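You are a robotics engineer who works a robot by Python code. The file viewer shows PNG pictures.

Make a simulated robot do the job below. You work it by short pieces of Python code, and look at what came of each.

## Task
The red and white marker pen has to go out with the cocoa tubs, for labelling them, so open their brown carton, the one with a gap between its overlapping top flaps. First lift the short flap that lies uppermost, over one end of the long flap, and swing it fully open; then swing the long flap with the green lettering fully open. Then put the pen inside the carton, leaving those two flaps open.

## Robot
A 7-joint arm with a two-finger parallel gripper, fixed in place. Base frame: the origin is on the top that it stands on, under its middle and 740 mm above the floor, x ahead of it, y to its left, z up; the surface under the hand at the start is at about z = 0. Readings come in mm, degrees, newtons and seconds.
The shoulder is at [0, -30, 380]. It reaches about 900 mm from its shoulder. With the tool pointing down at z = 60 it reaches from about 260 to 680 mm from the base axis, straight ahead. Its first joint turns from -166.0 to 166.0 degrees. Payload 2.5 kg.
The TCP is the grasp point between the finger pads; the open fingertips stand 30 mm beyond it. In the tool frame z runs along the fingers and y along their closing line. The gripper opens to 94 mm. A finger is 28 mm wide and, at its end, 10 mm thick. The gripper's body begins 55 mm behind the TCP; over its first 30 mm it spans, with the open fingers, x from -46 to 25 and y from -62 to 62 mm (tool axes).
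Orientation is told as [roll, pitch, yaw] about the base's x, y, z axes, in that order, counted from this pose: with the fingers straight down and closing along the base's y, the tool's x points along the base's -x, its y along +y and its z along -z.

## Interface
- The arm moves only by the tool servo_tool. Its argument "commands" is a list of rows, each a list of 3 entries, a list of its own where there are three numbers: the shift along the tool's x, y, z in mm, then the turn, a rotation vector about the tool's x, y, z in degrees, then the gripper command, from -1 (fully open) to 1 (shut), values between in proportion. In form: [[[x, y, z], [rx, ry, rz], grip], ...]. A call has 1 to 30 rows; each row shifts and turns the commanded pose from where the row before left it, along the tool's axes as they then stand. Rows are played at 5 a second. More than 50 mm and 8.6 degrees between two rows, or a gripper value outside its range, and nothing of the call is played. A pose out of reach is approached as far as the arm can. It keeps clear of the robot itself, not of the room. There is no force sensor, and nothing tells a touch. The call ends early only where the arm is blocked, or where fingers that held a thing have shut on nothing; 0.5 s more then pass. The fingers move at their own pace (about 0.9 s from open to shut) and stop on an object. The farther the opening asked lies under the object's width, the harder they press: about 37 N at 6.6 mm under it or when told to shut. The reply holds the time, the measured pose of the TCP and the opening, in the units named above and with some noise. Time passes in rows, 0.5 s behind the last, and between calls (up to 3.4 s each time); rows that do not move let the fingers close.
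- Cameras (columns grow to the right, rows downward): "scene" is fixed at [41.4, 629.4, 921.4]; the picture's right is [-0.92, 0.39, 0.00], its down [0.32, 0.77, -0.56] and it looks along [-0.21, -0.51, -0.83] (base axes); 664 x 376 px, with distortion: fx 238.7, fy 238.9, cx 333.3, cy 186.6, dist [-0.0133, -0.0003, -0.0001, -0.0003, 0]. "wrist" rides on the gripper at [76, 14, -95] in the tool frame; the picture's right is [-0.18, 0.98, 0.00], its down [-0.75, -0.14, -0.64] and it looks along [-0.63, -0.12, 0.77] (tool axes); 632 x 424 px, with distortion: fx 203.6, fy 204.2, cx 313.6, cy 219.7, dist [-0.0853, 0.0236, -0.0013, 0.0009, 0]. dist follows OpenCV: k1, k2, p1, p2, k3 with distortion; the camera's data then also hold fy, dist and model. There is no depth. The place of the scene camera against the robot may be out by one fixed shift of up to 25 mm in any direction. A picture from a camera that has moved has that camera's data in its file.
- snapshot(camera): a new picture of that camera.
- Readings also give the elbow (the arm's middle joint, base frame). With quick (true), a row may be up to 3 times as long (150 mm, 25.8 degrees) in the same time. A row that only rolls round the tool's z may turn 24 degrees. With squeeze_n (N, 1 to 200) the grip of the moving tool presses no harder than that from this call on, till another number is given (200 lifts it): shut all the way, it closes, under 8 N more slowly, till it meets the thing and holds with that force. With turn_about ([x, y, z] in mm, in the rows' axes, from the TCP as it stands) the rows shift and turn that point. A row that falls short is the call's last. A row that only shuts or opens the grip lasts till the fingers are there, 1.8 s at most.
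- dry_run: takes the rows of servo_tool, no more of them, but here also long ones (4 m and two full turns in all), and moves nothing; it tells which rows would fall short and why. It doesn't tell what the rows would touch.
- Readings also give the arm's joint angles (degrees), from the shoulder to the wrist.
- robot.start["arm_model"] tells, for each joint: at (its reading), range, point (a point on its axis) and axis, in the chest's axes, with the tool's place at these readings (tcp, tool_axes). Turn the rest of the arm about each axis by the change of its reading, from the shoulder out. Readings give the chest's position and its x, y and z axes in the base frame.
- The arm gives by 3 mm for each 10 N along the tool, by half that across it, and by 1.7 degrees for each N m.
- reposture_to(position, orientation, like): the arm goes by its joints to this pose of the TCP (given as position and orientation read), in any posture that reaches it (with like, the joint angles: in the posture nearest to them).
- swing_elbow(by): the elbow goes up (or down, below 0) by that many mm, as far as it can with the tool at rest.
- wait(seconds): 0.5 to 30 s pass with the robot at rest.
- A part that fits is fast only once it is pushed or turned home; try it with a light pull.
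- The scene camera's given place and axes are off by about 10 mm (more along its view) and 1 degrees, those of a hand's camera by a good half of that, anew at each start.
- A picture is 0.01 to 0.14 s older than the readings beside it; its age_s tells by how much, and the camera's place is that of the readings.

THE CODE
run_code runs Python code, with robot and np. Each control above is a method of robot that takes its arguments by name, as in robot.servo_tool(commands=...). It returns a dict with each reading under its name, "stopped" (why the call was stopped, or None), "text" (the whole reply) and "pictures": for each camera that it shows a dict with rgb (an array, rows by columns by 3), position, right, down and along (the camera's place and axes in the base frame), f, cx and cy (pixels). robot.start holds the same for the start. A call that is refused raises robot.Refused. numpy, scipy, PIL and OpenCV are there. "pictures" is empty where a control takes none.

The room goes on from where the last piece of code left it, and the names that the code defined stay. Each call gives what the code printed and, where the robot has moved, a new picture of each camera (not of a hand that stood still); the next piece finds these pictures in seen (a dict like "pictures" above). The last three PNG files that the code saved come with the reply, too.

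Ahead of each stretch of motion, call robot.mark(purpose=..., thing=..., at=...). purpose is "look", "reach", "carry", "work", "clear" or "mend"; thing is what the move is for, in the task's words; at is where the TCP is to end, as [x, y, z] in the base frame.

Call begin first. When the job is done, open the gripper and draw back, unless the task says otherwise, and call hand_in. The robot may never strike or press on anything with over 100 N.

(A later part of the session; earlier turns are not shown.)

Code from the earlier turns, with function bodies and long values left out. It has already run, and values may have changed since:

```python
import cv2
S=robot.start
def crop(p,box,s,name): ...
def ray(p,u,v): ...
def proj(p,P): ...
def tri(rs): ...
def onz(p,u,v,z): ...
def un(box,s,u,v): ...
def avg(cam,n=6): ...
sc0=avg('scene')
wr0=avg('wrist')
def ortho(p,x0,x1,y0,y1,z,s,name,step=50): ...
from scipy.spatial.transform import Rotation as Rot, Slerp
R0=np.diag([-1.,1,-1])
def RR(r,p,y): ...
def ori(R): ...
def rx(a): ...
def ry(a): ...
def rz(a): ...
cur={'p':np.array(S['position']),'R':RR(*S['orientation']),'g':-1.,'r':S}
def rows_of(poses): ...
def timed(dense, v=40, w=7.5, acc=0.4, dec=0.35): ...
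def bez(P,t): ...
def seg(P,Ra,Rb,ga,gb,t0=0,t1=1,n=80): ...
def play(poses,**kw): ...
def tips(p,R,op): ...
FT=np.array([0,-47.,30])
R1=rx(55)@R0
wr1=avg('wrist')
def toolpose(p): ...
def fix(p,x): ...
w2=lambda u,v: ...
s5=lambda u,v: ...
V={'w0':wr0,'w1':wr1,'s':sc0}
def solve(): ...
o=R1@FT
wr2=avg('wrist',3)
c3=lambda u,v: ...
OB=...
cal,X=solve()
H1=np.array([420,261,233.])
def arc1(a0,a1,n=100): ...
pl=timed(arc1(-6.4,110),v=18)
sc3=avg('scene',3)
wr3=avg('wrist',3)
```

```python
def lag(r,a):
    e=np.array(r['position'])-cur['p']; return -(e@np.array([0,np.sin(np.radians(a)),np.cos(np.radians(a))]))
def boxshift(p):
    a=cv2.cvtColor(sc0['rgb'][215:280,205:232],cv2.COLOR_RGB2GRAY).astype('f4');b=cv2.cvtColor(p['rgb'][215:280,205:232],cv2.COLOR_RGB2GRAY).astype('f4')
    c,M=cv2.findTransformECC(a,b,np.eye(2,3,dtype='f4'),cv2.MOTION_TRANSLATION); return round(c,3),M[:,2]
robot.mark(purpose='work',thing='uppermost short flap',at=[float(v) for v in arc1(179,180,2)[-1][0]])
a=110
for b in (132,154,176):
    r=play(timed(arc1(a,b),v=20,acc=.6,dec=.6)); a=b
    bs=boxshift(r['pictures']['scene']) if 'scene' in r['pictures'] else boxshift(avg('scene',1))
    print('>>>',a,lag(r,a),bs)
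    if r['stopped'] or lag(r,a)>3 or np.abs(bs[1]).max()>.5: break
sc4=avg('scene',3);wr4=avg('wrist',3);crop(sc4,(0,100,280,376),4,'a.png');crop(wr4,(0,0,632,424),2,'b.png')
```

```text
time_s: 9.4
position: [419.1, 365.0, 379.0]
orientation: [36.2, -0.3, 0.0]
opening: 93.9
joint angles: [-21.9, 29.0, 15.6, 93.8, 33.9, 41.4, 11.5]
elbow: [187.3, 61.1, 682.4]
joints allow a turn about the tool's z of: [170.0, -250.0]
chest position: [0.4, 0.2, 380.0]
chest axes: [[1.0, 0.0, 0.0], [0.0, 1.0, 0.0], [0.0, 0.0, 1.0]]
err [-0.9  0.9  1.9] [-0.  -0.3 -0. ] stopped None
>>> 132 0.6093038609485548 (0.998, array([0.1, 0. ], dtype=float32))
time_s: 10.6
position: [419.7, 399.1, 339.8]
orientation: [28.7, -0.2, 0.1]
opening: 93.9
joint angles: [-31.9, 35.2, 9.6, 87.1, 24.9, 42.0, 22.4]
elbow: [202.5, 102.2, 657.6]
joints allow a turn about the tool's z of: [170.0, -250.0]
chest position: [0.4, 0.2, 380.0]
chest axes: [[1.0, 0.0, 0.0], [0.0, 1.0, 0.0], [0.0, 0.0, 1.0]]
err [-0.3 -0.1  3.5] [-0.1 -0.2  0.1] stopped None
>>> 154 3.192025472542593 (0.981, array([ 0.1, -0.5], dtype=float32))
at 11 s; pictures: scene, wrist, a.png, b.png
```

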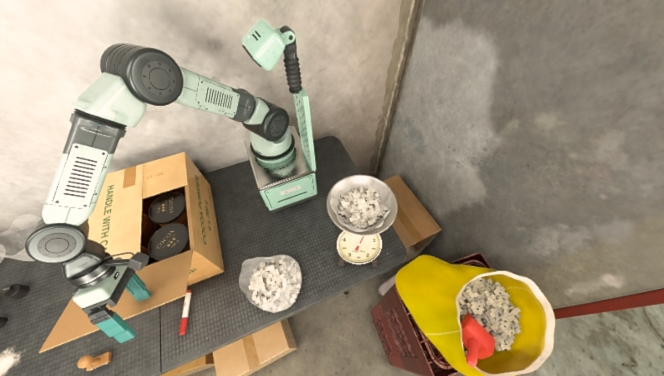

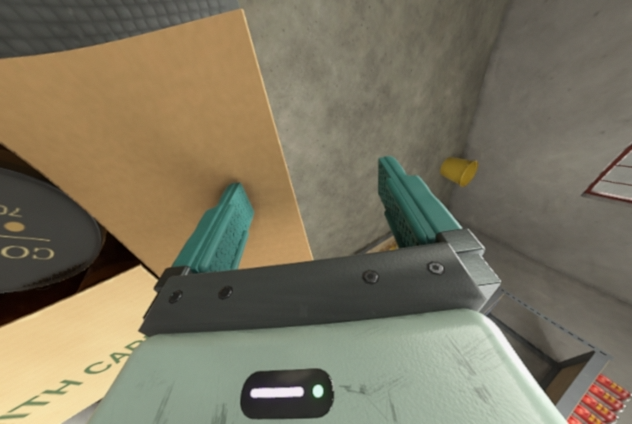

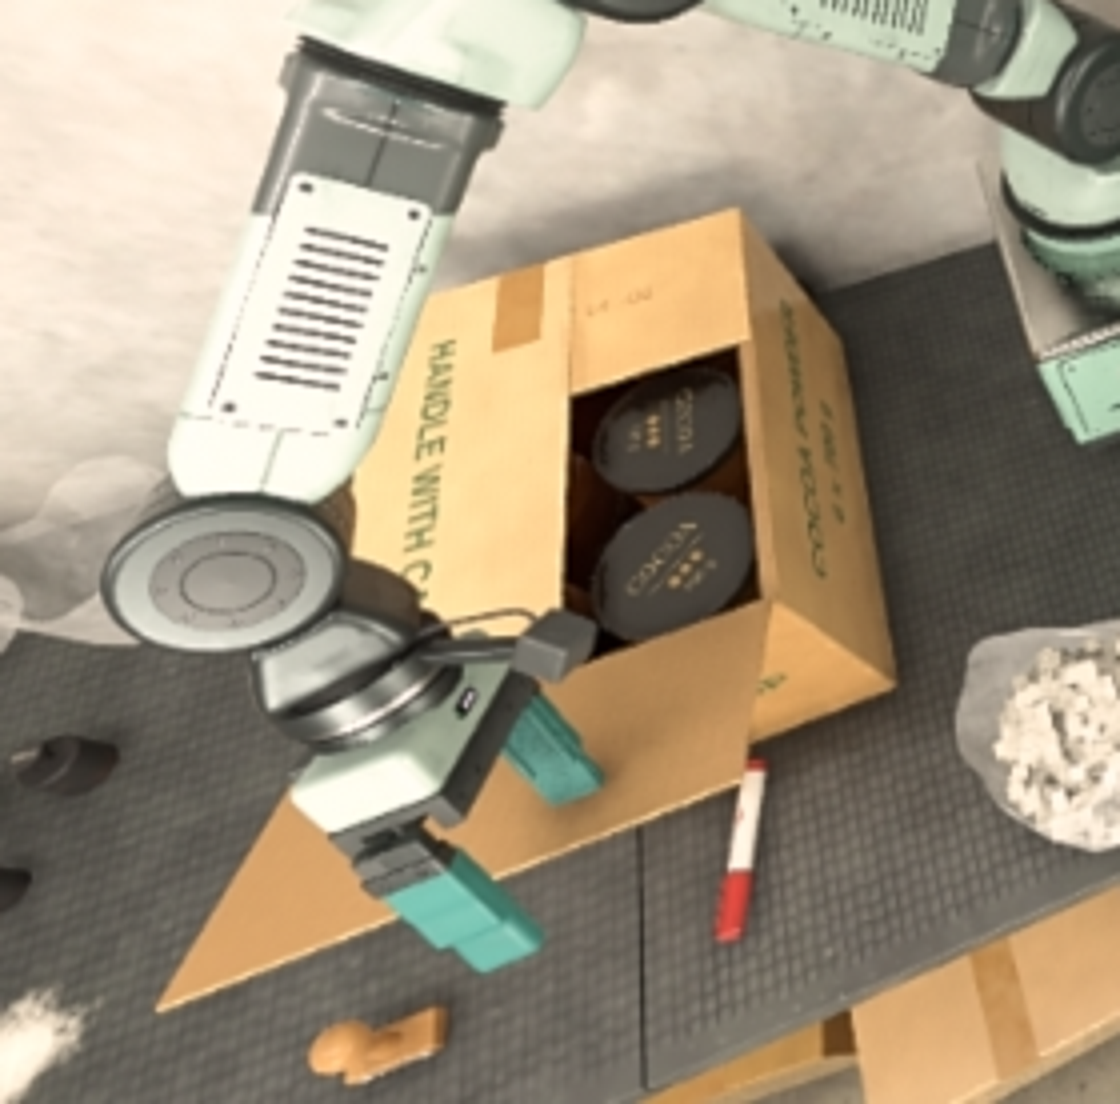

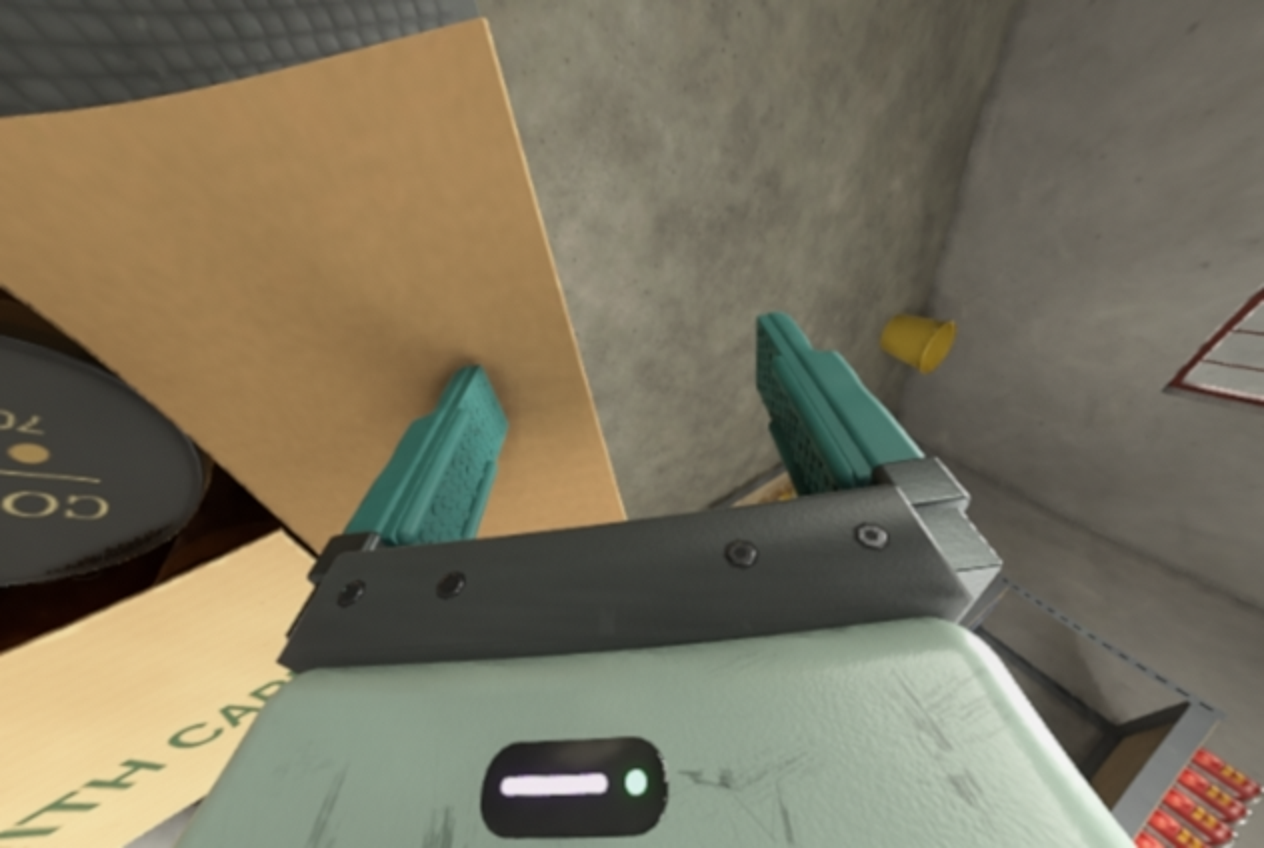

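```python
print(toolpose(wr4)[0]-cur['p'])
for w_,s_,uw,us,uf in((wr3,sc3,(456,0),(655,603),(30,826)),(wr4,sc4,(484,19),(742,782),(156,1012))):
    P,e=tri([ray(fix(w_,cal),*w2(*uw)),ray(fix(s_,cal),*un((0,100),4,*us))])
    o,d=ray(fix(s_,cal),*un((0,100),4,*uf));Q=o+d*(623-o[0])/d[0]
    print(P,e,np.degrees(np.arctan2(P[2]-233,261-P[1])),np.hypot(P[2]-233,261-P[1]),Q,np.degrees(np.arctan2(Q[2]-233,263-Q[1])))
def boxshift(p):
    a=cv2.cvtColor(sc0['rgb'][142:166,168:198],cv2.COLOR_RGB2HSV)[...,1].astype('f4');b=cv2.cvtColor(p['rgb'][142:166,168:198],cv2.COLOR_RGB2HSV)[...,1].astype('f4')
    c,M=cv2.findTransformECC(a,b,np.eye(2,3,dtype='f4'),cv2.MOTION_TRANSLATION); return round(c,3),M[:,2]
print(boxshift(sc3),boxshift(sc4))
print([toolpose(w)[0] for w in (wr0,wr1,wr2,wr3)])
```

```text
[-0.2 -0.4  0.9]
[322.8 318.6 379. ] [np.float64(0.4292729749414553), np.float64(0.42927297494148436)] 111.52694532700595 156.91413865446737 [623.  324.8 386.8] 111.87767930315586
[322.5 405.4 292.5] [np.float64(0.9101982866469716), np.float64(0.9101982866469388)] 157.61728465550942 156.15257190058355 [623.  411.  303.3] 154.5790405159564
(0.992, array([-0.3,  0. ], dtype=float32)) (0.998, array([-0.1,  0. ], dtype=float32))
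[array([ 445.8, -108.8,  494.7]), array([414.5,  47.8, 345.7]), array([419.5, 122.3, 272.5]), array([420.8, 317.4, 403.3])]
at 11 s; pictures: none, as the robot has not moved
```

```python
def perr(n=5):
    return toolpose(avg('wrist',n))[0]-cur['p']
robot.mark(purpose='work',thing='uppermost short flap',at=[float(v) for v in arc1(249,250,2)[-1][0]])
for b in (180,196,212,230,250):
    r=play(timed(arc1(a,b),v=20,acc=.6,dec=.6)); a=b
    bs=boxshift(avg('scene',2)); e=perr(); lg=-(e@np.array([0,np.sin(np.radians(a)),np.cos(np.radians(a))]))
    print('>>>',a,e,lg,bs)
    if r['stopped'] or lg>2.8 or np.abs(bs[1]).max()>.6: break
sc5=avg('scene',3);wr5=avg('wrist',3);crop(sc5,(0,100,280,376),4,'a.png');crop(wr5,(0,0,632,424),2,'b.png')
```

```text
time_s: 11.9
position: [419.6, 419.4, 278.2]
orientation: [19.7, 0.0, 0.2]
opening: 93.9
joint angles: [-40.0, 43.1, 3.6, 80.9, 17.7, 43.9, 30.6]
elbow: [212.0, 148.2, 623.1]
joints allow a turn about the tool's z of: [160.0, -250.0]
chest position: [0.4, 0.2, 380.0]
chest axes: [[1.0, 0.0, 0.0], [0.0, 1.0, 0.0], [0.0, 0.0, 1.0]]
err [-0.4  0.5  0.9] [-0.3 -0.   0.2] stopped None
>>> 180 [-0.4  0.8  0.9] 0.8998809701162712 (1.0, array([ 0.1, -0. ], dtype=float32))
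time_s: 12.8
position: [420.6, 419.1, 242.2]
orientation: [15.5, 0.1, 0.0]
opening: 93.9
joint angles: [-42.5, 47.0, 1.1, 79.3, 15.1, 44.1, 33.0]
elbow: [214.3, 167.3, 600.6]
joints allow a turn about the tool's z of: [160.0, -250.0]
chest position: [0.4, 0.2, 380.0]
chest axes: [[1.0, 0.0, 0.0], [0.0, 1.0, 0.0], [0.0, 0.0, 1.0]]
err [0.6 1.6 2. ] [ 0.1  0.1 -0. ] stopped None
>>> 196 [ 0.3 -1.  -0.4] -0.6609189436445556 (0.998, array([ 0., -0.], dtype=float32))
time_s: 14.3
position: [419.8, 419.2, 239.3]
orientation: [11.5, -0.2, 0.3]
opening: 93.5
joint angles: [-45.2, 48.4, -1.5, 76.6, 12.5, 47.5, 36.0]
elbow: [210.1, 179.6, 595.3]
joints allow a turn about the tool's z of: [160.0, -250.0]
chest position: [0.4, 0.2, 380.0]
chest axes: [[1.0, 0.0, 0.0001], [0.0, 1.0, 0.0001], [-0.0001, -0.0001, 1.0]]
stopped in row 3: the arm was blocked; the commanded pose is now the measured one
err [-0.2 12.5 33.7] [ 0.6 -0.2  0.3] stopped stopped in row 3: the arm was blocked; the commanded pose is now the measured one
>>> 212 [ 0.8 -1.2 -1.6] -1.953882368972773 (0.994, array([1.1, 1.1], dtype=float32))
at 14 s; pictures: scene, wrist, a.png, b.png
```

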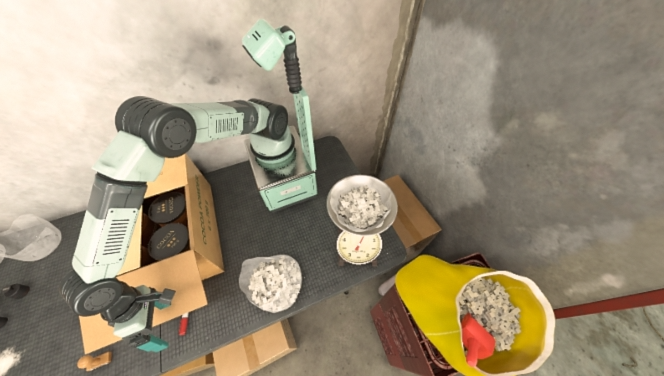

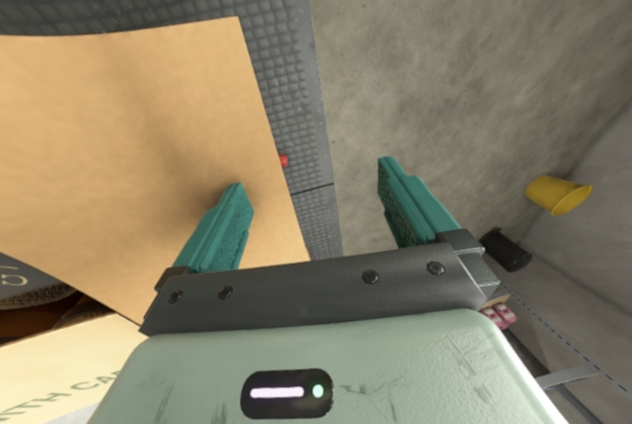

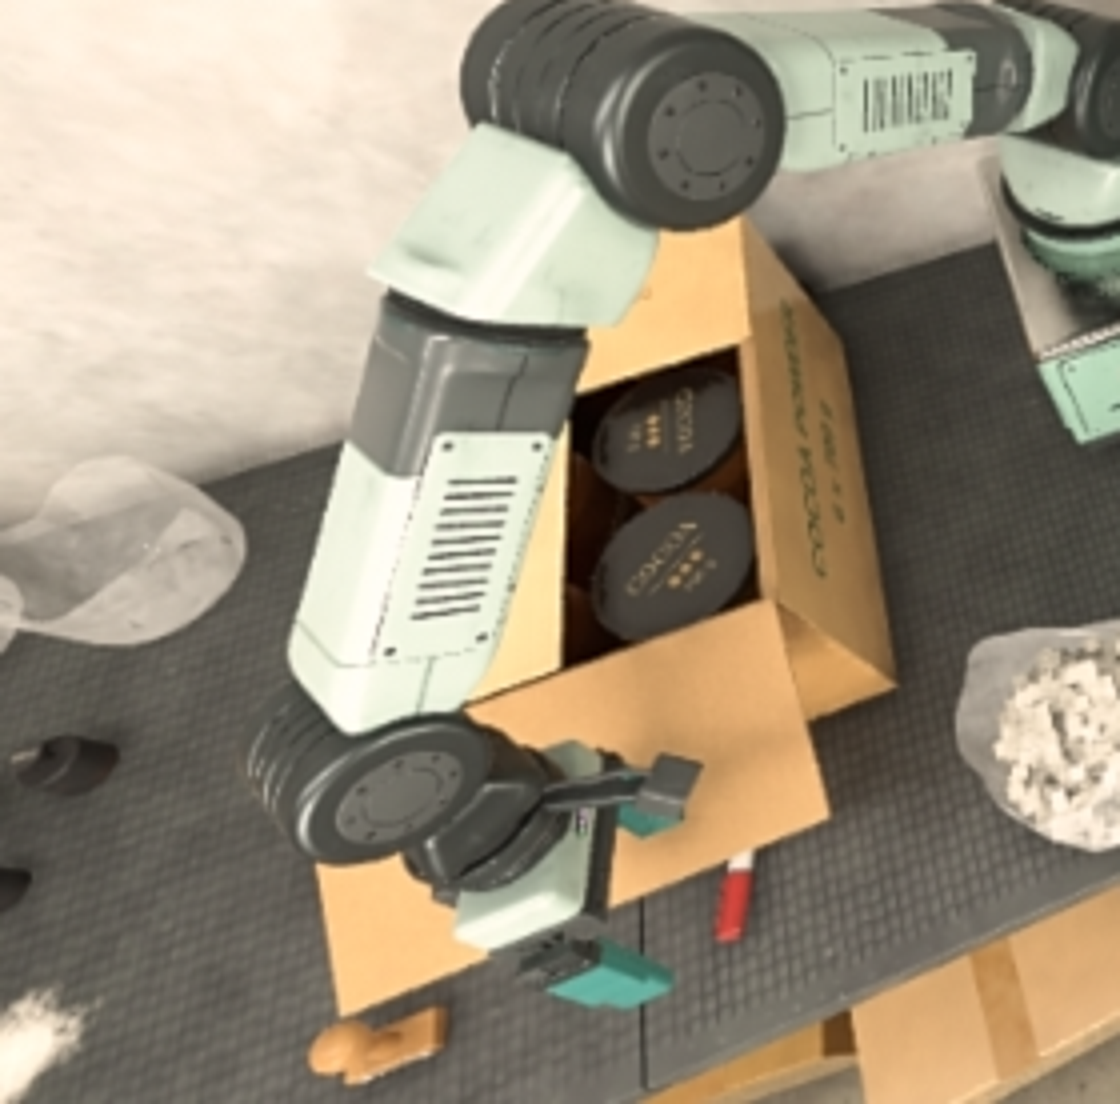

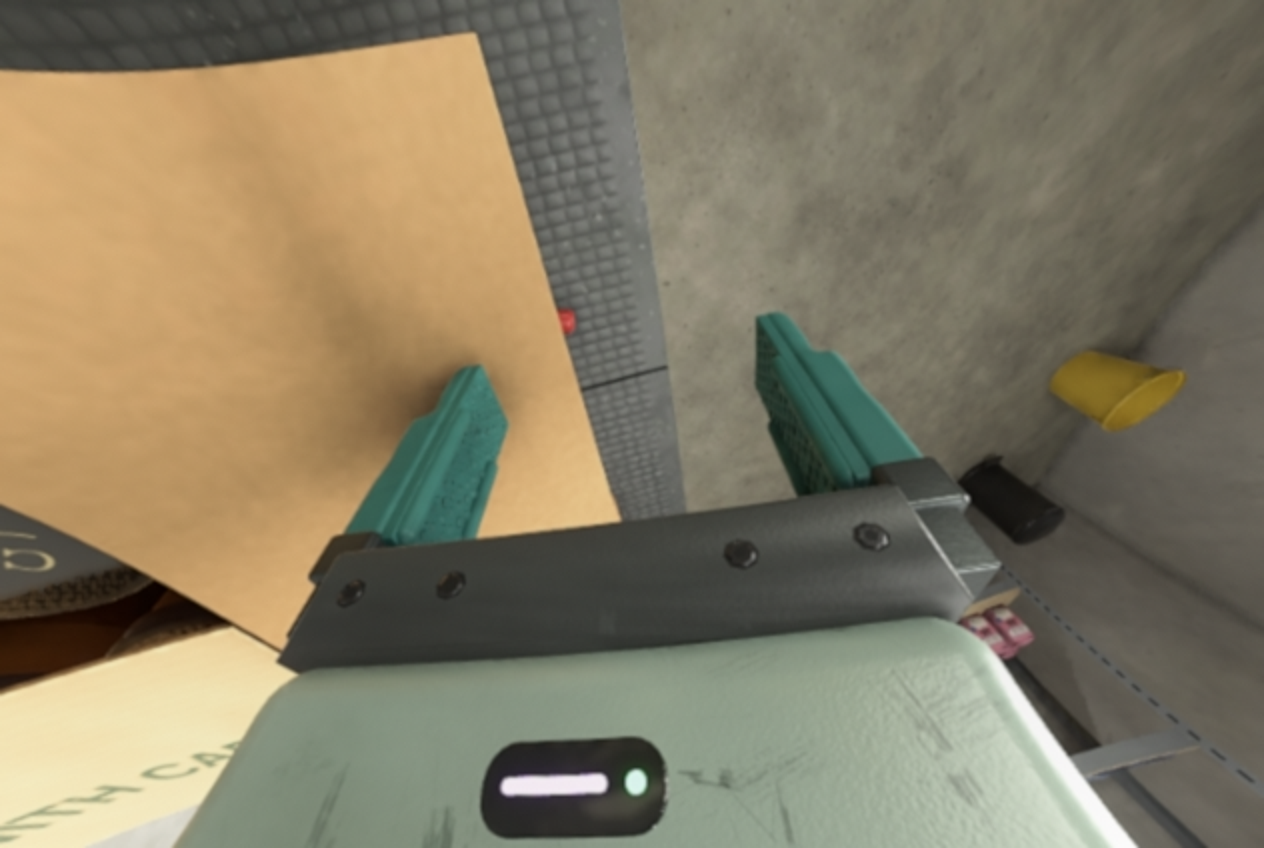

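```python
s4=lambda u,v: un((0,100),4,u,v)
for w_,s_,uw,us,uf in((wr5,sc5,(476,32),(829,816),(341,1016)),):
    P,e=tri([ray(fix(w_,cal),*w2(*uw)),ray(fix(s_,cal),*s4(*us))])
    o,d=ray(fix(s_,cal),*s4(*uf));Q=o+d*(623-o[0])/d[0]
    print(P,e,np.degrees(np.arctan2(P[2]-233,261-P[1]))%360,np.hypot(P[2]-233,261-P[1]),Q,np.degrees(np.arctan2(Q[2]-233,263-Q[1]))%360)
print(tips(*toolpose(wr5),94))
scf=fix(sc0,cal)
print(onz(scf,*s5(695,800),9),onz(scf,*s5(660,1025),9), tri([ray(scf,*s5(660,1025)),ray(fix(wr5,cal),*w2(573,320))]))
ortho(scf,-100,900,-100,560,0,1.2,'a.png')
crop(sc0,(225,240,325,325),9,'b.png')
```

```text
[322.5 408.  175.2] [np.float64(1.3174532966191221), np.float64(1.3174532966192944)] 201.4583793802987 157.98134188507888 [623.  414.6 186.6] 197.02920343673952
[[407.  377.8 199. ]
 [435.  377.9 199.1]
 [406.5 469.9 217.5]
 [434.5 470.  217.7]]
[444.7 285.9   9. ] [477.  421.4   9. ] (array([490.6, 414. , -21. ]), [np.float64(1.2340798142861242), np.float64(1.234079814286262)])
at 14 s; pictures: a.png, b.png
```

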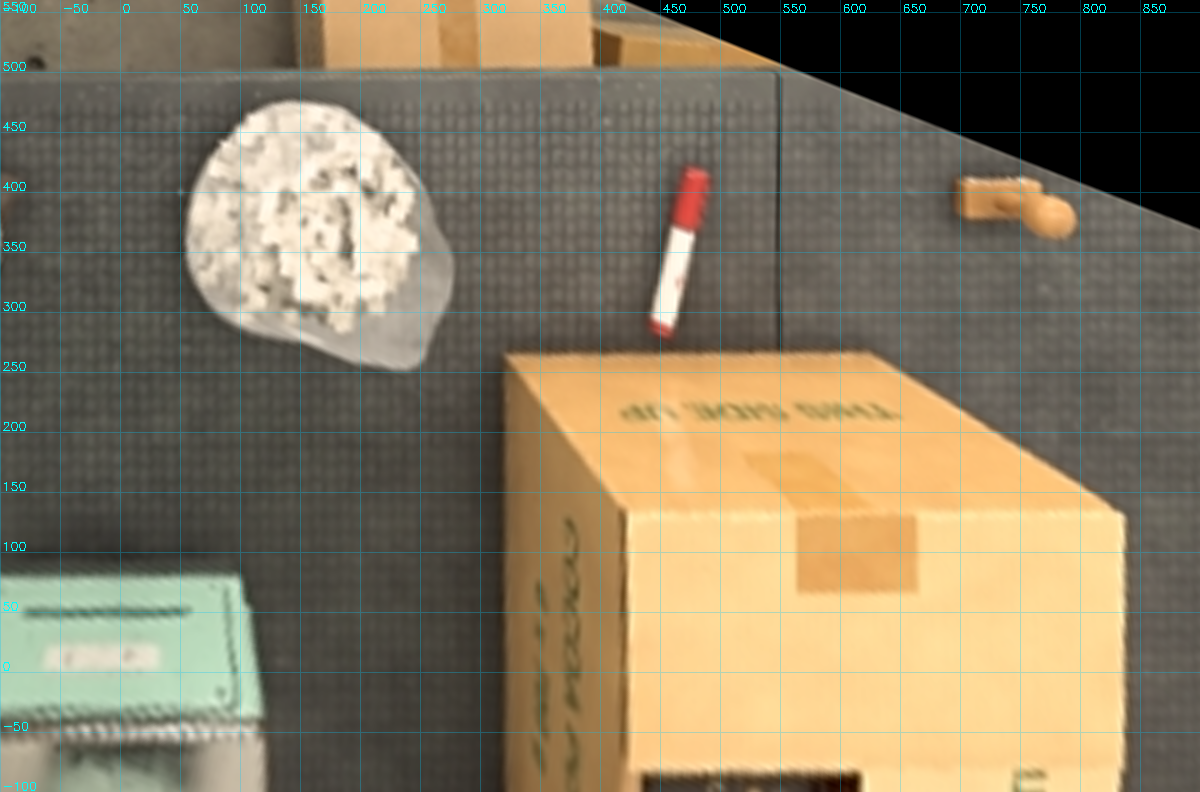

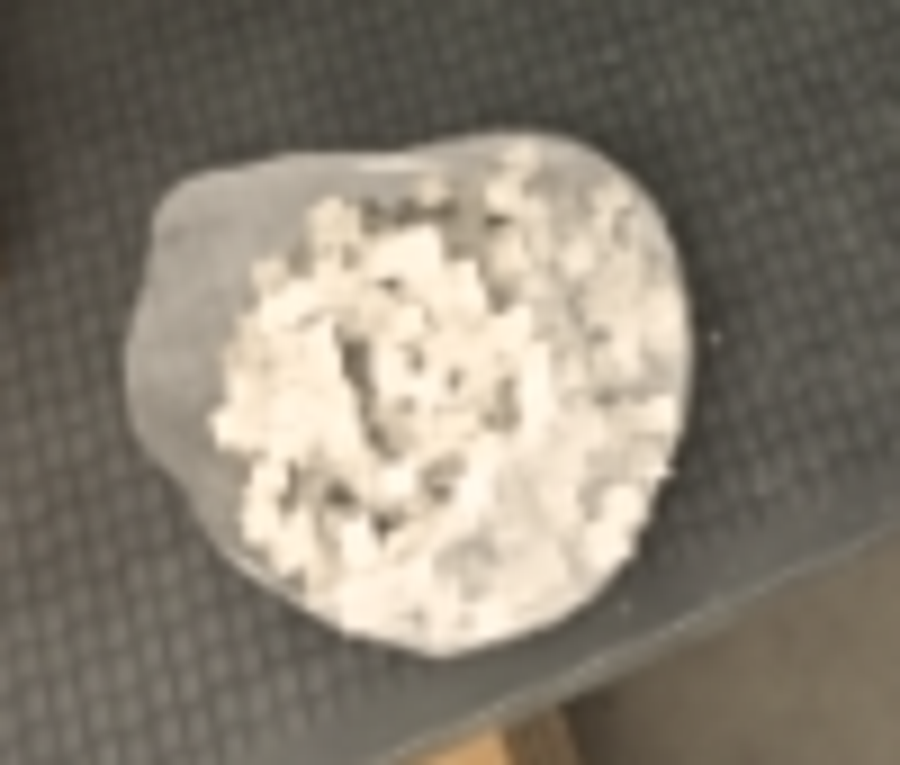

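```python
AM=S['arm_model']; CH=np.array([0.4,0.2,380]); AT=np.array(AM['at']); PT=np.array(AM['point'])+CH; AX=np.array(AM['axis']); AX/=np.linalg.norm(AX,axis=1)[:,None]; RG=np.array(AM['range'])
TC=np.array(AM['tcp'])+CH; TA=np.array(AM['tool_axes']).T
def rod(a,t):
    K=np.array([[0,-a[2],a[1]],[a[2],0,-a[0]],[-a[1],a[0],0]]);return np.eye(3)+np.sin(t)*K+(1-np.cos(t))*K@K
def fk(q):
    R=np.eye(3);t=np.zeros(3);P=[];A=[];L=[]
    for i in range(7):
        P.append(R@PT[i]+t);A.append(R@AX[i])
        D=rod(AX[i],np.radians(q[i]-AT[i])); t=t+R@(PT[i]-D@PT[i]);R=R@D;L.append((R,t))
    return R@TC+t,R@TA,np.array(P),np.array(A),L
def ik(q,p,R,it=40):
    q=np.array(q,float)
    for _ in range(it):
        a,B,P,A,_L=fk(q); e=np.r_[(p-a)/300,Rot.from_matrix(R@B.T).as_rotvec()]
        if np.linalg.norm(e)<1e-4:break
        J=np.vstack([np.cross(A,a-P).T/300,A.T]); dq=J.T@np.linalg.solve(J@J.T+1e-3*np.eye(6),e)
        q=np.clip(q+np.degrees(dq)*min(1,.15/np.abs(dq).max()),RG[:,0],RG[:,1])
    return q,np.linalg.norm(e)
def sim(poses,q=None,show=3):
    q=np.array(cur['r']['joint angles']) if q is None else q;Q=[]
    for i,(p,R,g) in enumerate(poses):
        q,e=ik(q,p,R);Q.append(q)
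        if show and (i%show==0 or i==len(poses)-1): print(i,p,q,round(e,3))
    return Q
print(fk(cur['r']['joint angles'])[0],cur['p'])
print('long flap corner',tri([ray(fix(wr3,cal),*w2(366,448)),ray(fix(wr4,cal),*w2(281,530)),ray(fix(sc5,cal),*s4(559,667))]))
# check of my IK against the arm's own choice
print(sim(timed(arc1(-6.4,197),v=18),np.array([17.0,35.6,18.5,118.1,62.8,51.5,-53.2]),0)[-1])
def arc2(a0,a1,yaw,az,y,n=100):
    out=[];F=np.array([0,47.*np.sign(yaw),30])
    for a in np.linspace(a0,a1,n):
        rad=np.interp(a,[-5.6,10,45,270],[143.7,136,124,124]); th=np.interp(a,[0,115,200],[55,42,22])
        R=rz(az)@ry(-th)@rz(yaw)@R0; t=np.array([626,y,229])+rad*np.array([-np.cos(np.radians(a)),0,np.sin(np.radians(a))])
        out.append((t-R@F,R,-1))
    return out
for yaw,az,y in((90,0,110),(-90,0,110),(-90,25,70)):
    A2=arc2(-5.6,196,yaw,az,y); p1,Rr,_=A2[0]
    d=seg([cur['p'],cur['p']+[0,0,150],p1+[-70,60,130],p1+[-55,0,40]],cur['R'],Rr,-1,-1,.1,1)+seg([p1+[-55,0,40],p1+[-40,0,0],p1],Rr,Rr,-1,-1)+A2
    print(yaw,az,y);sim(timed(d,v=35),show=2)
```

```text
[419.7 419.9 238.6] [419.8 419.2 239.3]
long flap corner (array([470. , 252.9, 230. ]), [np.float64(1.2084271921233463), np.float64(0.795214877900664), np.float64(0.4702701166992643)])
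[-42.8  47.2   0.5  79.8  15.5  43.6  32.8]
90 0 110
0 [419.8 418.4 253.1] [-45.2  47.1  -1.6  76.4  12.4  49.   36.3] 0.0
2 [419.6 401.3 301.6] [-46.6  41.9  -3.4  76.9   7.6  53.9  34. ] 0.0
4 [419.3 367.8 335.2] [-49.1  36.1  -6.   81.5  -1.6  54.7  27.6] 0.0
6 [419.2 322.9 356.7] [-51.1  29.5  -8.6  90.3 -11.4  51.2  21.1] 0.0
8 [419.7 271.5 366.8] [-53.1  22.9 -11.9 101.5 -23.1  44.   16.4] 0.0
10 [420.9 218.8 365.8] [-55.9  17.5 -17.3 113.6 -39.   34.4  16.6] 0.0
12 [423.2 170.  354.1] [-61.6  14.9 -27.3 125.5 -66.5  23.8  29.1] 0.0
14 [426.8 130.1 332.2] [ -60.8   16.1  -31.8  135.8 -120.2   22.3   68.1] 0.0
16 [439.6 110.  292.9] [ -48.    23.1  -23.3  140.3 -151.6   34.7   89.2] 0.0
18 [488.  110.  286.8] [ -43.4   27.9  -22.9  132.2 -156.1   30.8   91.3] 0.0
20 [519.1 110.  348.2] [ -48.5   22.7  -32.1  123.1 -149.1   12.9   80.5] 0.0
22 [573.  110.  391.4] [ -51.4   27.   -42.4  108.1 -145.3   -5.3   76.8] 0.0
24 [639.7 110.  407.4] [ -44.4   35.9  -43.    89.7 -144.8  -20.4   78.4] 0.0
26 [705.7 110.  388.8] [ -35.3   47.9  -41.5   69.  -143.5  -33.4   81.6] 0.0
28 [755.9 110.  341.9] [ -25.5   62.8  -40.8   42.8 -143.4  -49.2   88.7] 0.0
30 [778.5 110.  277. ] [ -13.7   81.2  -41.3    6.9 -143.7  -66.8   99.9] 0.033
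32 [776.8 110.  240.8] [ -13.6   83.8  -41.3    6.9 -142.8  -67.6   99.7] 0.055
-90 0 110
0 [419.8 418.4 253. ] [-45.2  47.1  -1.6  76.4  12.4  49.   36.3] 0.0
2 [419.5 400.3 303.1] [-45.6  39.3  -3.6  82.3  13.2  46.7  40.7] 0.0
4 [419.2 362.9 338.4] [-47.3  29.6  -7.9  94.8  14.5  35.9  49.2] 0.0
6 [419.3 312.6 359.7] [-50.1  21.2 -13.7 107.1  14.3  24.4  58.1] 0.0
8 [419.9 256.1 367.6] [-55.5  15.  -22.8 118.5  11.8  12.3  68.9] 0.0
10 [421.6 199.8 362.6] [-67.2  12.8 -39.  128.5   9.8  -0.2  80.3] 0.0
12 [424.7 150.2 345.2] [-71.6  15.  -47.1 136.3  15.3 -13.7  86.3] 0.0
14 [429.5 114.  316.1] [-67.3  21.7 -44.3 141.   20.9 -27.3  96.5] 0.0
16 [470.7 110.  272.2] [-56.2  32.5 -36.5 135.3  14.6 -32.3 106.9] 0.0
18 [501.6 110.  321.9] [-56.7  27.  -40.6 128.1  13.6 -19.  102.4] 0.0
20 [546.8 110.  373. ] [-52.9  24.9 -40.9 115.5  11.5  -2.6 100.2] 0.0
22 [607.3 110.  404.2] [-41.3  28.4 -33.   98.7  10.6  11.9  98.4] 0.0
24 [675.3 110.  401.8] [-30.9  38.  -26.4  79.3  13.1  23.8  95.7] 0.0
26 [734.4 110.  367.6] [-23.3  51.7 -23.2  56.2  15.3  38.3  95.4] 0.0
28 [771.4 110.  310.3] [-16.   70.7 -21.9  23.7  16.3  57.3  98.8] 0.0
30 [778.4 110.  252.7] [-12.6  82.5 -22.2   6.5  17.6  66.9 100.9] 0.049
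31 [776.8 110.  240.8] [-12.6  83.3 -22.5   6.5  18.1  67.2 100.8] 0.053
-90 25 70
0 [419.8 418.3 253.1] [-45.2  47.1  -1.6  76.4  12.4  49.   36.3] 0.0
2 [419.5 392.8 308.6] [-44.   37.9  -2.6  84.   14.1  46.   38.7] 0.0
4 [419.1 336.1 347.1] [-40.5  26.   -3.5  99.5  18.9  34.   40.2] 0.0
6 [419.3 269.5 364.7] [-32.9  16.7  -1.5 113.2  27.4  22.7  35.4] 0.0
8 [420.5 200.5 366.7] [-14.1  10.7  10.6 125.   51.4  12.5  13.3] 0.0
10 [423.1 133.  353.2] [  2.5   9.   18.3 135.3 121.1  14.  -54.2] 0.0
12 [428.6  78.2 319.8] [ -1.7  13.8   5.7 143.5 151.3  32.1 -79.3] 0.0
14 [467.3  71.  273. ] [ -2.2  25.9   3.6 138.6 156.3  39.9 -84.2] 0.0
16 [499.9  71.7 319.3] [  1.4  20.9   7.6 130.7 147.7  26.3 -74.5] 0.0
18 [544.1  73.1 371.4] [ 17.9  20.8  27.5 117.9 121.7   7.7 -50.1] 0.0
20 [604.3  74.5 403.7] [ 38.7  39.1  63.8 100.6 116.5 -21.4 -58. ] 0.0
22 [672.6  75.9 402.2] [ 31.   51.1  65.7  81.  120.1 -35.7 -70.9] 0.0
24 [732.   78.2 368.2] [ 20.   62.5  64.7  58.  122.3 -48.6 -83.1] 0.0
26 [768.9  80.8 310.6] [  6.7  74.6  63.6  29.1 123.6 -61.3 -96.7] 0.0
28 [775.6  82.9 252.7] [  -3.8   84.1   63.9    5.8  123.4  -69.5 -106.9] 0.036
29 [773.8  83.4 240.8] [  -4.    85.    63.9    5.8  123.   -69.8 -106.7] 0.04
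at 14 s; pictures: none, as the robot has not moved
```

```python
def arc2(a0,a1,az=8,y=110,n=100):
    out=[]
    for a in np.linspace(a0,a1,n):
        rad=np.interp(a,[-5.6,10,45,270],[143.7,136,124,124]); th=np.interp(a,[0,115,200],[55,44,38]); z_=np.interp(a,[0,90],[az,0])
        R=rz(z_)@ry(-th)@rz(-90)@R0; t=np.array([626,y,229])+rad*np.array([-np.cos(np.radians(a)),0,np.sin(np.radians(a))])
        out.append((t-R@FT,R,-1))
    return out
def app2(az):
    p1,Rr,_=arc2(-5.6,0,az)[0]
    return seg([cur['p'],cur['p']+[0,0,150],p1+[-90,40,130],p1+[-55,0,40]],cur['R'],Rr,-1,-1,.1,1),seg([p1+[-55,0,40],p1+[-40,0,0],p1],Rr,Rr,-1,-1)
for az in (-4,0,4,8,12,16):
    d1,d2=app2(az)
    Q=np.array(sim(timed(d1+d2+arc2(-5.6,193,az),v=12,w=3),show=0))
    print(az,Q.min(0),Q.max(0),Q[-1])
d1,d2=app2(4)
print(robot.dry_run(commands=rows_of(timed(d1+d2+arc2(-5.6,193,4),v=42,w=8.4)))['text'])
```

```text
-4 [-84.   12.8 -59.7  51.2   4.1 -28.8  36.1] [-20.   63.7  -1.5 140.3  21.2  51.3 113.7] [-20.   63.7 -18.8  52.1  13.1  28.3  97.7]
0 [-73.5  11.3 -48.4  51.2   8.5 -32.6  36.1] [-21.   64.   -1.5 141.4  21.5  51.3 107.6] [-21.   64.  -21.3  52.1  17.1  28.6  95.5]
4 [-56.2   9.3 -37.   51.2  12.2 -36.2  36.1] [-23.8  65.2  -1.5 142.3  28.2  51.3  97.7] [-23.9  65.2 -28.7  52.1  28.2  29.8  89.6]
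8 [-50.8   8.1 -50.3  51.2  12.2 -39.7  36.1] [-18.8  69.2   1.9 142.9  51.7  51.2  83. ] [-29.6  69.2 -45.7  52.1  51.7  34.6  78.9]
12 [-45.2   8.7  -9.5  51.2  12.2 -43.4 -50.9] [  9.7  64.5  34.5 143.4 131.1  51.3  67.5] [ -2.5  64.5  24.5  52.1 130.2 -34.1 -49.5]
16 [-45.2   9.3  -7.   51.2  12.2 -46.8 -45.4] [ 34.3  67.6  61.2 143.7 114.3  51.3  50.9] [  3.   67.6  39.6  52.1 113.  -39.7 -43.7]
every row is in reach
at 14 s; pictures: scene, wrist
```

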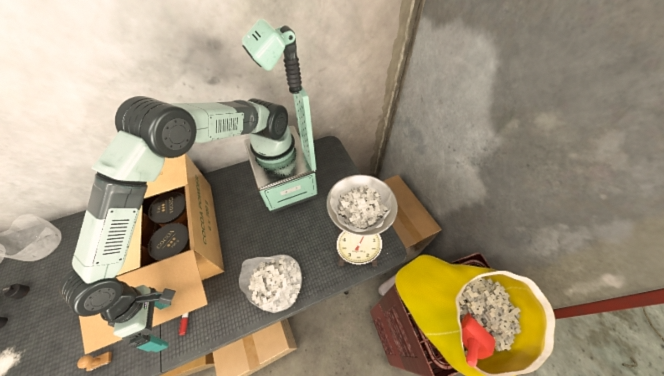

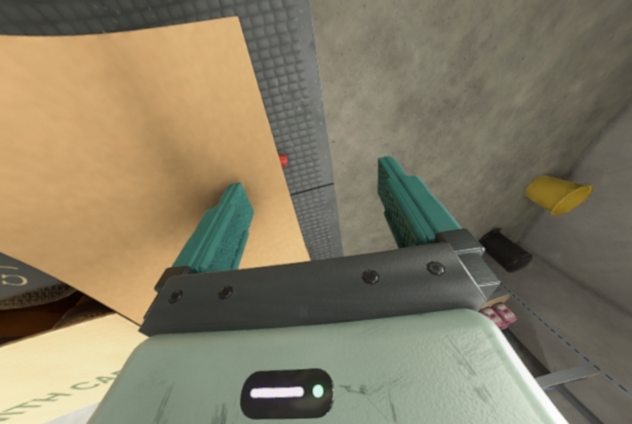

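```python
d1,d2=app2(3)
robot.mark(purpose='reach',thing='long flap with the green lettering',at=[float(v) for v in d2[-1][0]])
r=play(timed(d1,v=38,w=7.5))
sc6=avg('scene',3);wr6=avg('wrist',5);crop(sc6,(0,100,280,376),4,'a.png');crop(wr6,(0,0,632,424),2,'b.png')
```

```text
time_s: 18.1
position: [430.8, 110.5, 309.8]
orientation: [55.2, 0.3, -86.9]
opening: 93.9
joint angles: [-51.3, 19.4, -27.7, 142.2, 23.0, -33.0, 90.9]
elbow: [109.0, 77.9, 713.9]
joints allow a turn about the tool's z of: [100.0, -360.0]
chest position: [0.4, 0.2, 380.0]
chest axes: [[1.0, 0.0, 0.0], [0.0, 1.0, 0.0], [0.0, 0.0, 1.0]]
err [ 0.4  0.4 -0.9] [ 0.3 -0.2  0.1] stopped None
at 18 s; pictures: scene, wrist, a.png, b.png
```

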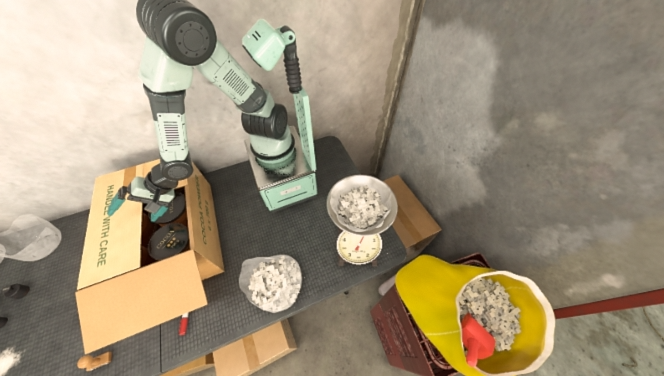

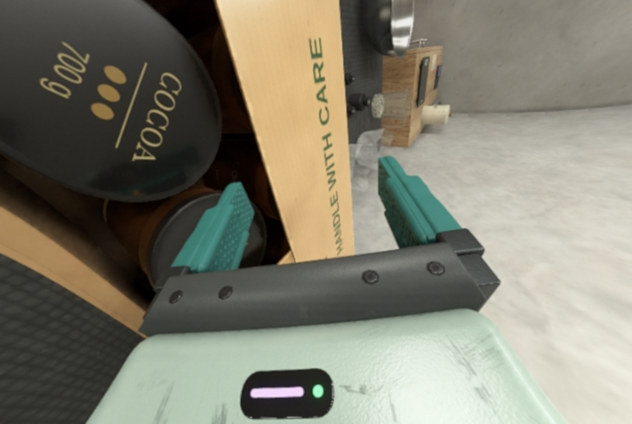

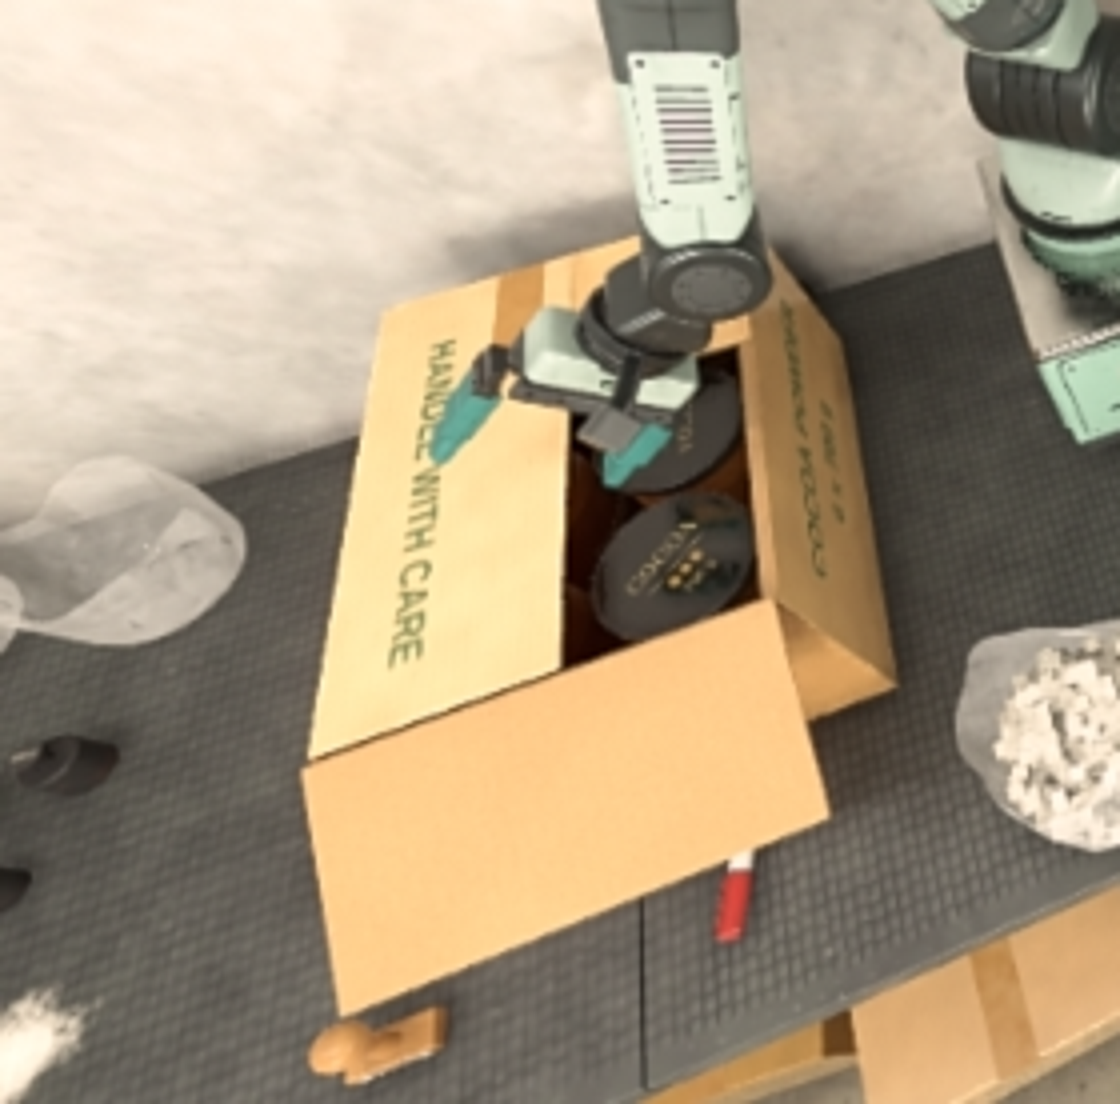

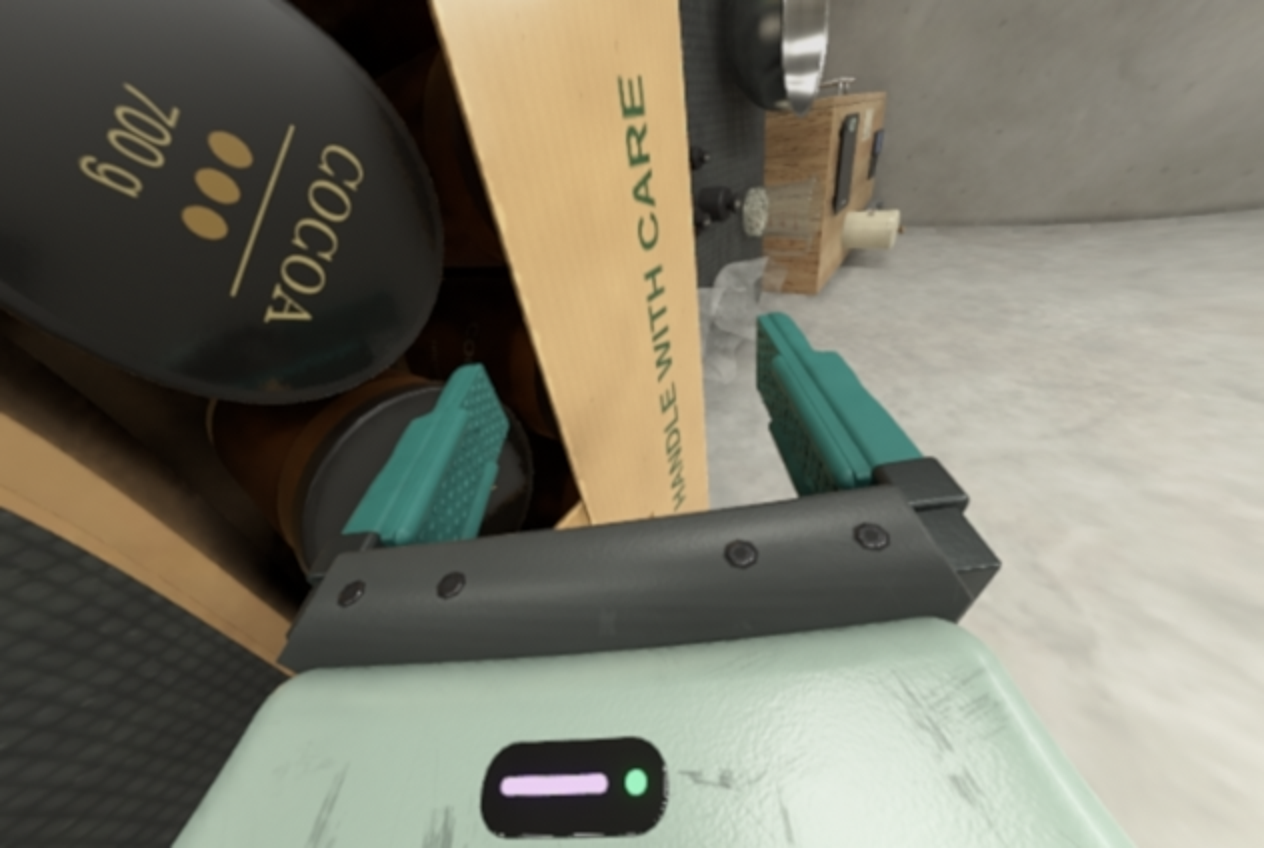

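```python
w=fix(wr6,cal)
for uv in((432,0),(510,270),(590,520)): print(onz(w,*w2(*uv),229))
for uv in((680,0),(708,505)): print('hinge',onz(w,*w2(*uv),230))
print(tri([ray(w,*w2(218,186)),ray(fix(wr3,cal),*w2(140,382)),ray(fix(sc6,cal),*s4(685,569))]))
print(onz(fix(sc6,cal),*s4(308,758),230))
```

```text
[471.8 224.1 229. ]
[470.8 141.7 229. ]
[472.7 -15.  229. ]
hinge [634.  237.4 230. ]
hinge [ 635.  -158.1  230. ]
(array([400. , 189.3, 196. ]), [np.float64(0.6161479614399064), np.float64(0.9217957477408495), np.float64(0.3517984000783009)])
[629.4 254.  230. ]
at 18 s; pictures: none, as the robot has not moved
```

```python
def arc2(a0,a1,az=3,y=110,n=100):
    out=[]
    for a in np.linspace(a0,a1,n):
        rad=np.interp(a,[-6,10,45,270],[143.7,136,124,124]); th=np.interp(a,[0,115,200],[55,44,38]); z_=np.interp(a,[0,90],[az,0])
        R=rz(z_)@ry(-th)@rz(-90)@R0; t=np.array([629,y,228.5])+rad*np.array([-np.cos(np.radians(a)),0,np.sin(np.radians(a))])
        out.append((t-R@FT,R,-1))
    return out
p1,Rr,_=arc2(-6,0)[0]
r=play(timed(seg([cur['p'],p1+[-35,0,0],p1],cur['R'],Rr,-1,-1),v=24))
wr7=avg('wrist',4);crop(wr7,(0,0,632,424),2,'b.png')
w=fix(wr7,cal);print(tips(*toolpose(wr7),94))
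```

```text
time_s: 19.4
position: [488.4, 110.1, 268.1]
orientation: [55.2, 0.3, -86.8]
opening: 93.9
joint angles: [-41.8, 31.0, -22.8, 132.9, 14.8, -34.6, 98.4]
elbow: [172.1, 102.9, 675.2]
joints allow a turn about the tool's z of: [200.0, -340.0]
chest position: [0.4, 0.2, 380.0]
chest axes: [[1.0, 0.0, 0.0], [0.0, 1.0, 0.0], [0.0, 0.0, 1.0]]
err [-0.1 -0.  -1.1] [ 0.3 -0.2  0.2] stopped None
[[486.7 123.7 210.7]
 [488.1  95.8 210.5]
 [540.4 126.1 287.8]
 [541.8  98.1 287.6]]
at 19 s; pictures: scene, wrist, b.png
```

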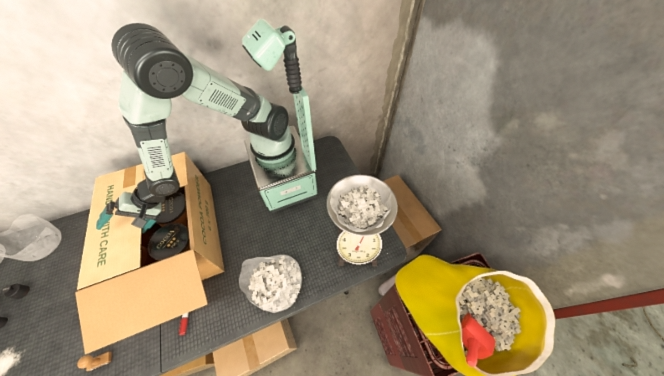

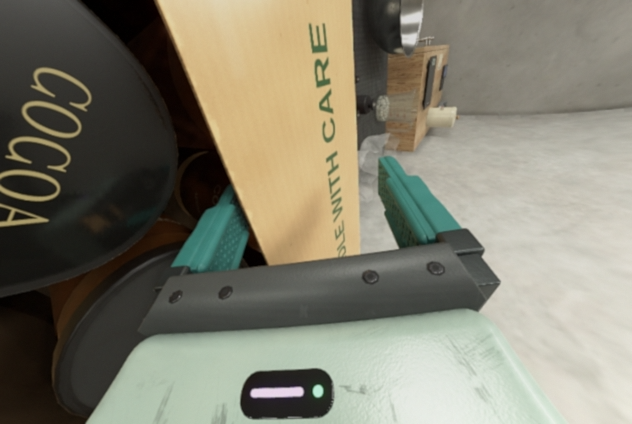

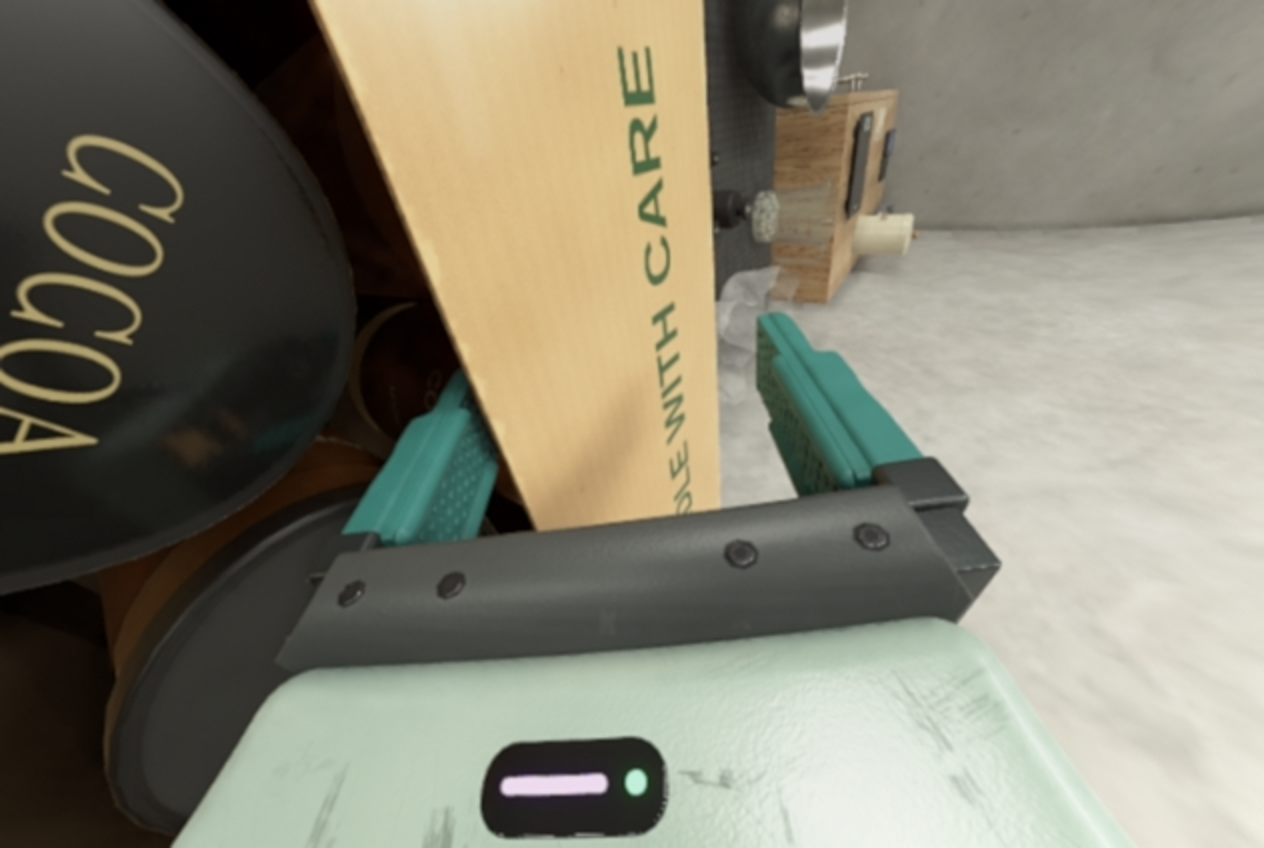

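```python
pl=timed(arc2(-6,189),v=20)
dr=robot.dry_run(commands=rows_of(pl))['text'];print(len(pl),dr)
if dr.startswith('every'):
    robot.mark(purpose='work',thing='long flap with the green lettering',at=[float(v) for v in pl[-1][0]])
    r=play(pl)
    sc8=avg('scene',4);wr8=avg('wrist',5);crop(sc8,(0,100,280,376),4,'a.png');crop(wr8,(0,0,632,424),2,'b.png')
    print(toolpose(wr8)[0]-cur['p'])
```

```text
24 every row is in reach
time_s: 24.6
position: [769.1, 110.9, 261.6]
orientation: [39.0, 0.5, -90.0]
opening: 93.9
joint angles: [-23.0, 65.1, -27.5, 50.6, 26.6, 30.3, 90.9]
elbow: [324.7, 91.6, 503.5]
joints allow a turn about the tool's z of: [90.0, -300.0]
chest position: [0.4, 0.2, 380.0]
chest axes: [[1.0, 0.0, 0.0], [0.0, 1.0, 0.0], [0.0, 0.0, 1.0]]
err [-0.2  0.9 -0.3] [ 0.5 -0.2 -0. ] stopped None
[ 1.  -0.1 -2.4]
at 25 s; pictures: scene, wrist, a.png, b.png
```

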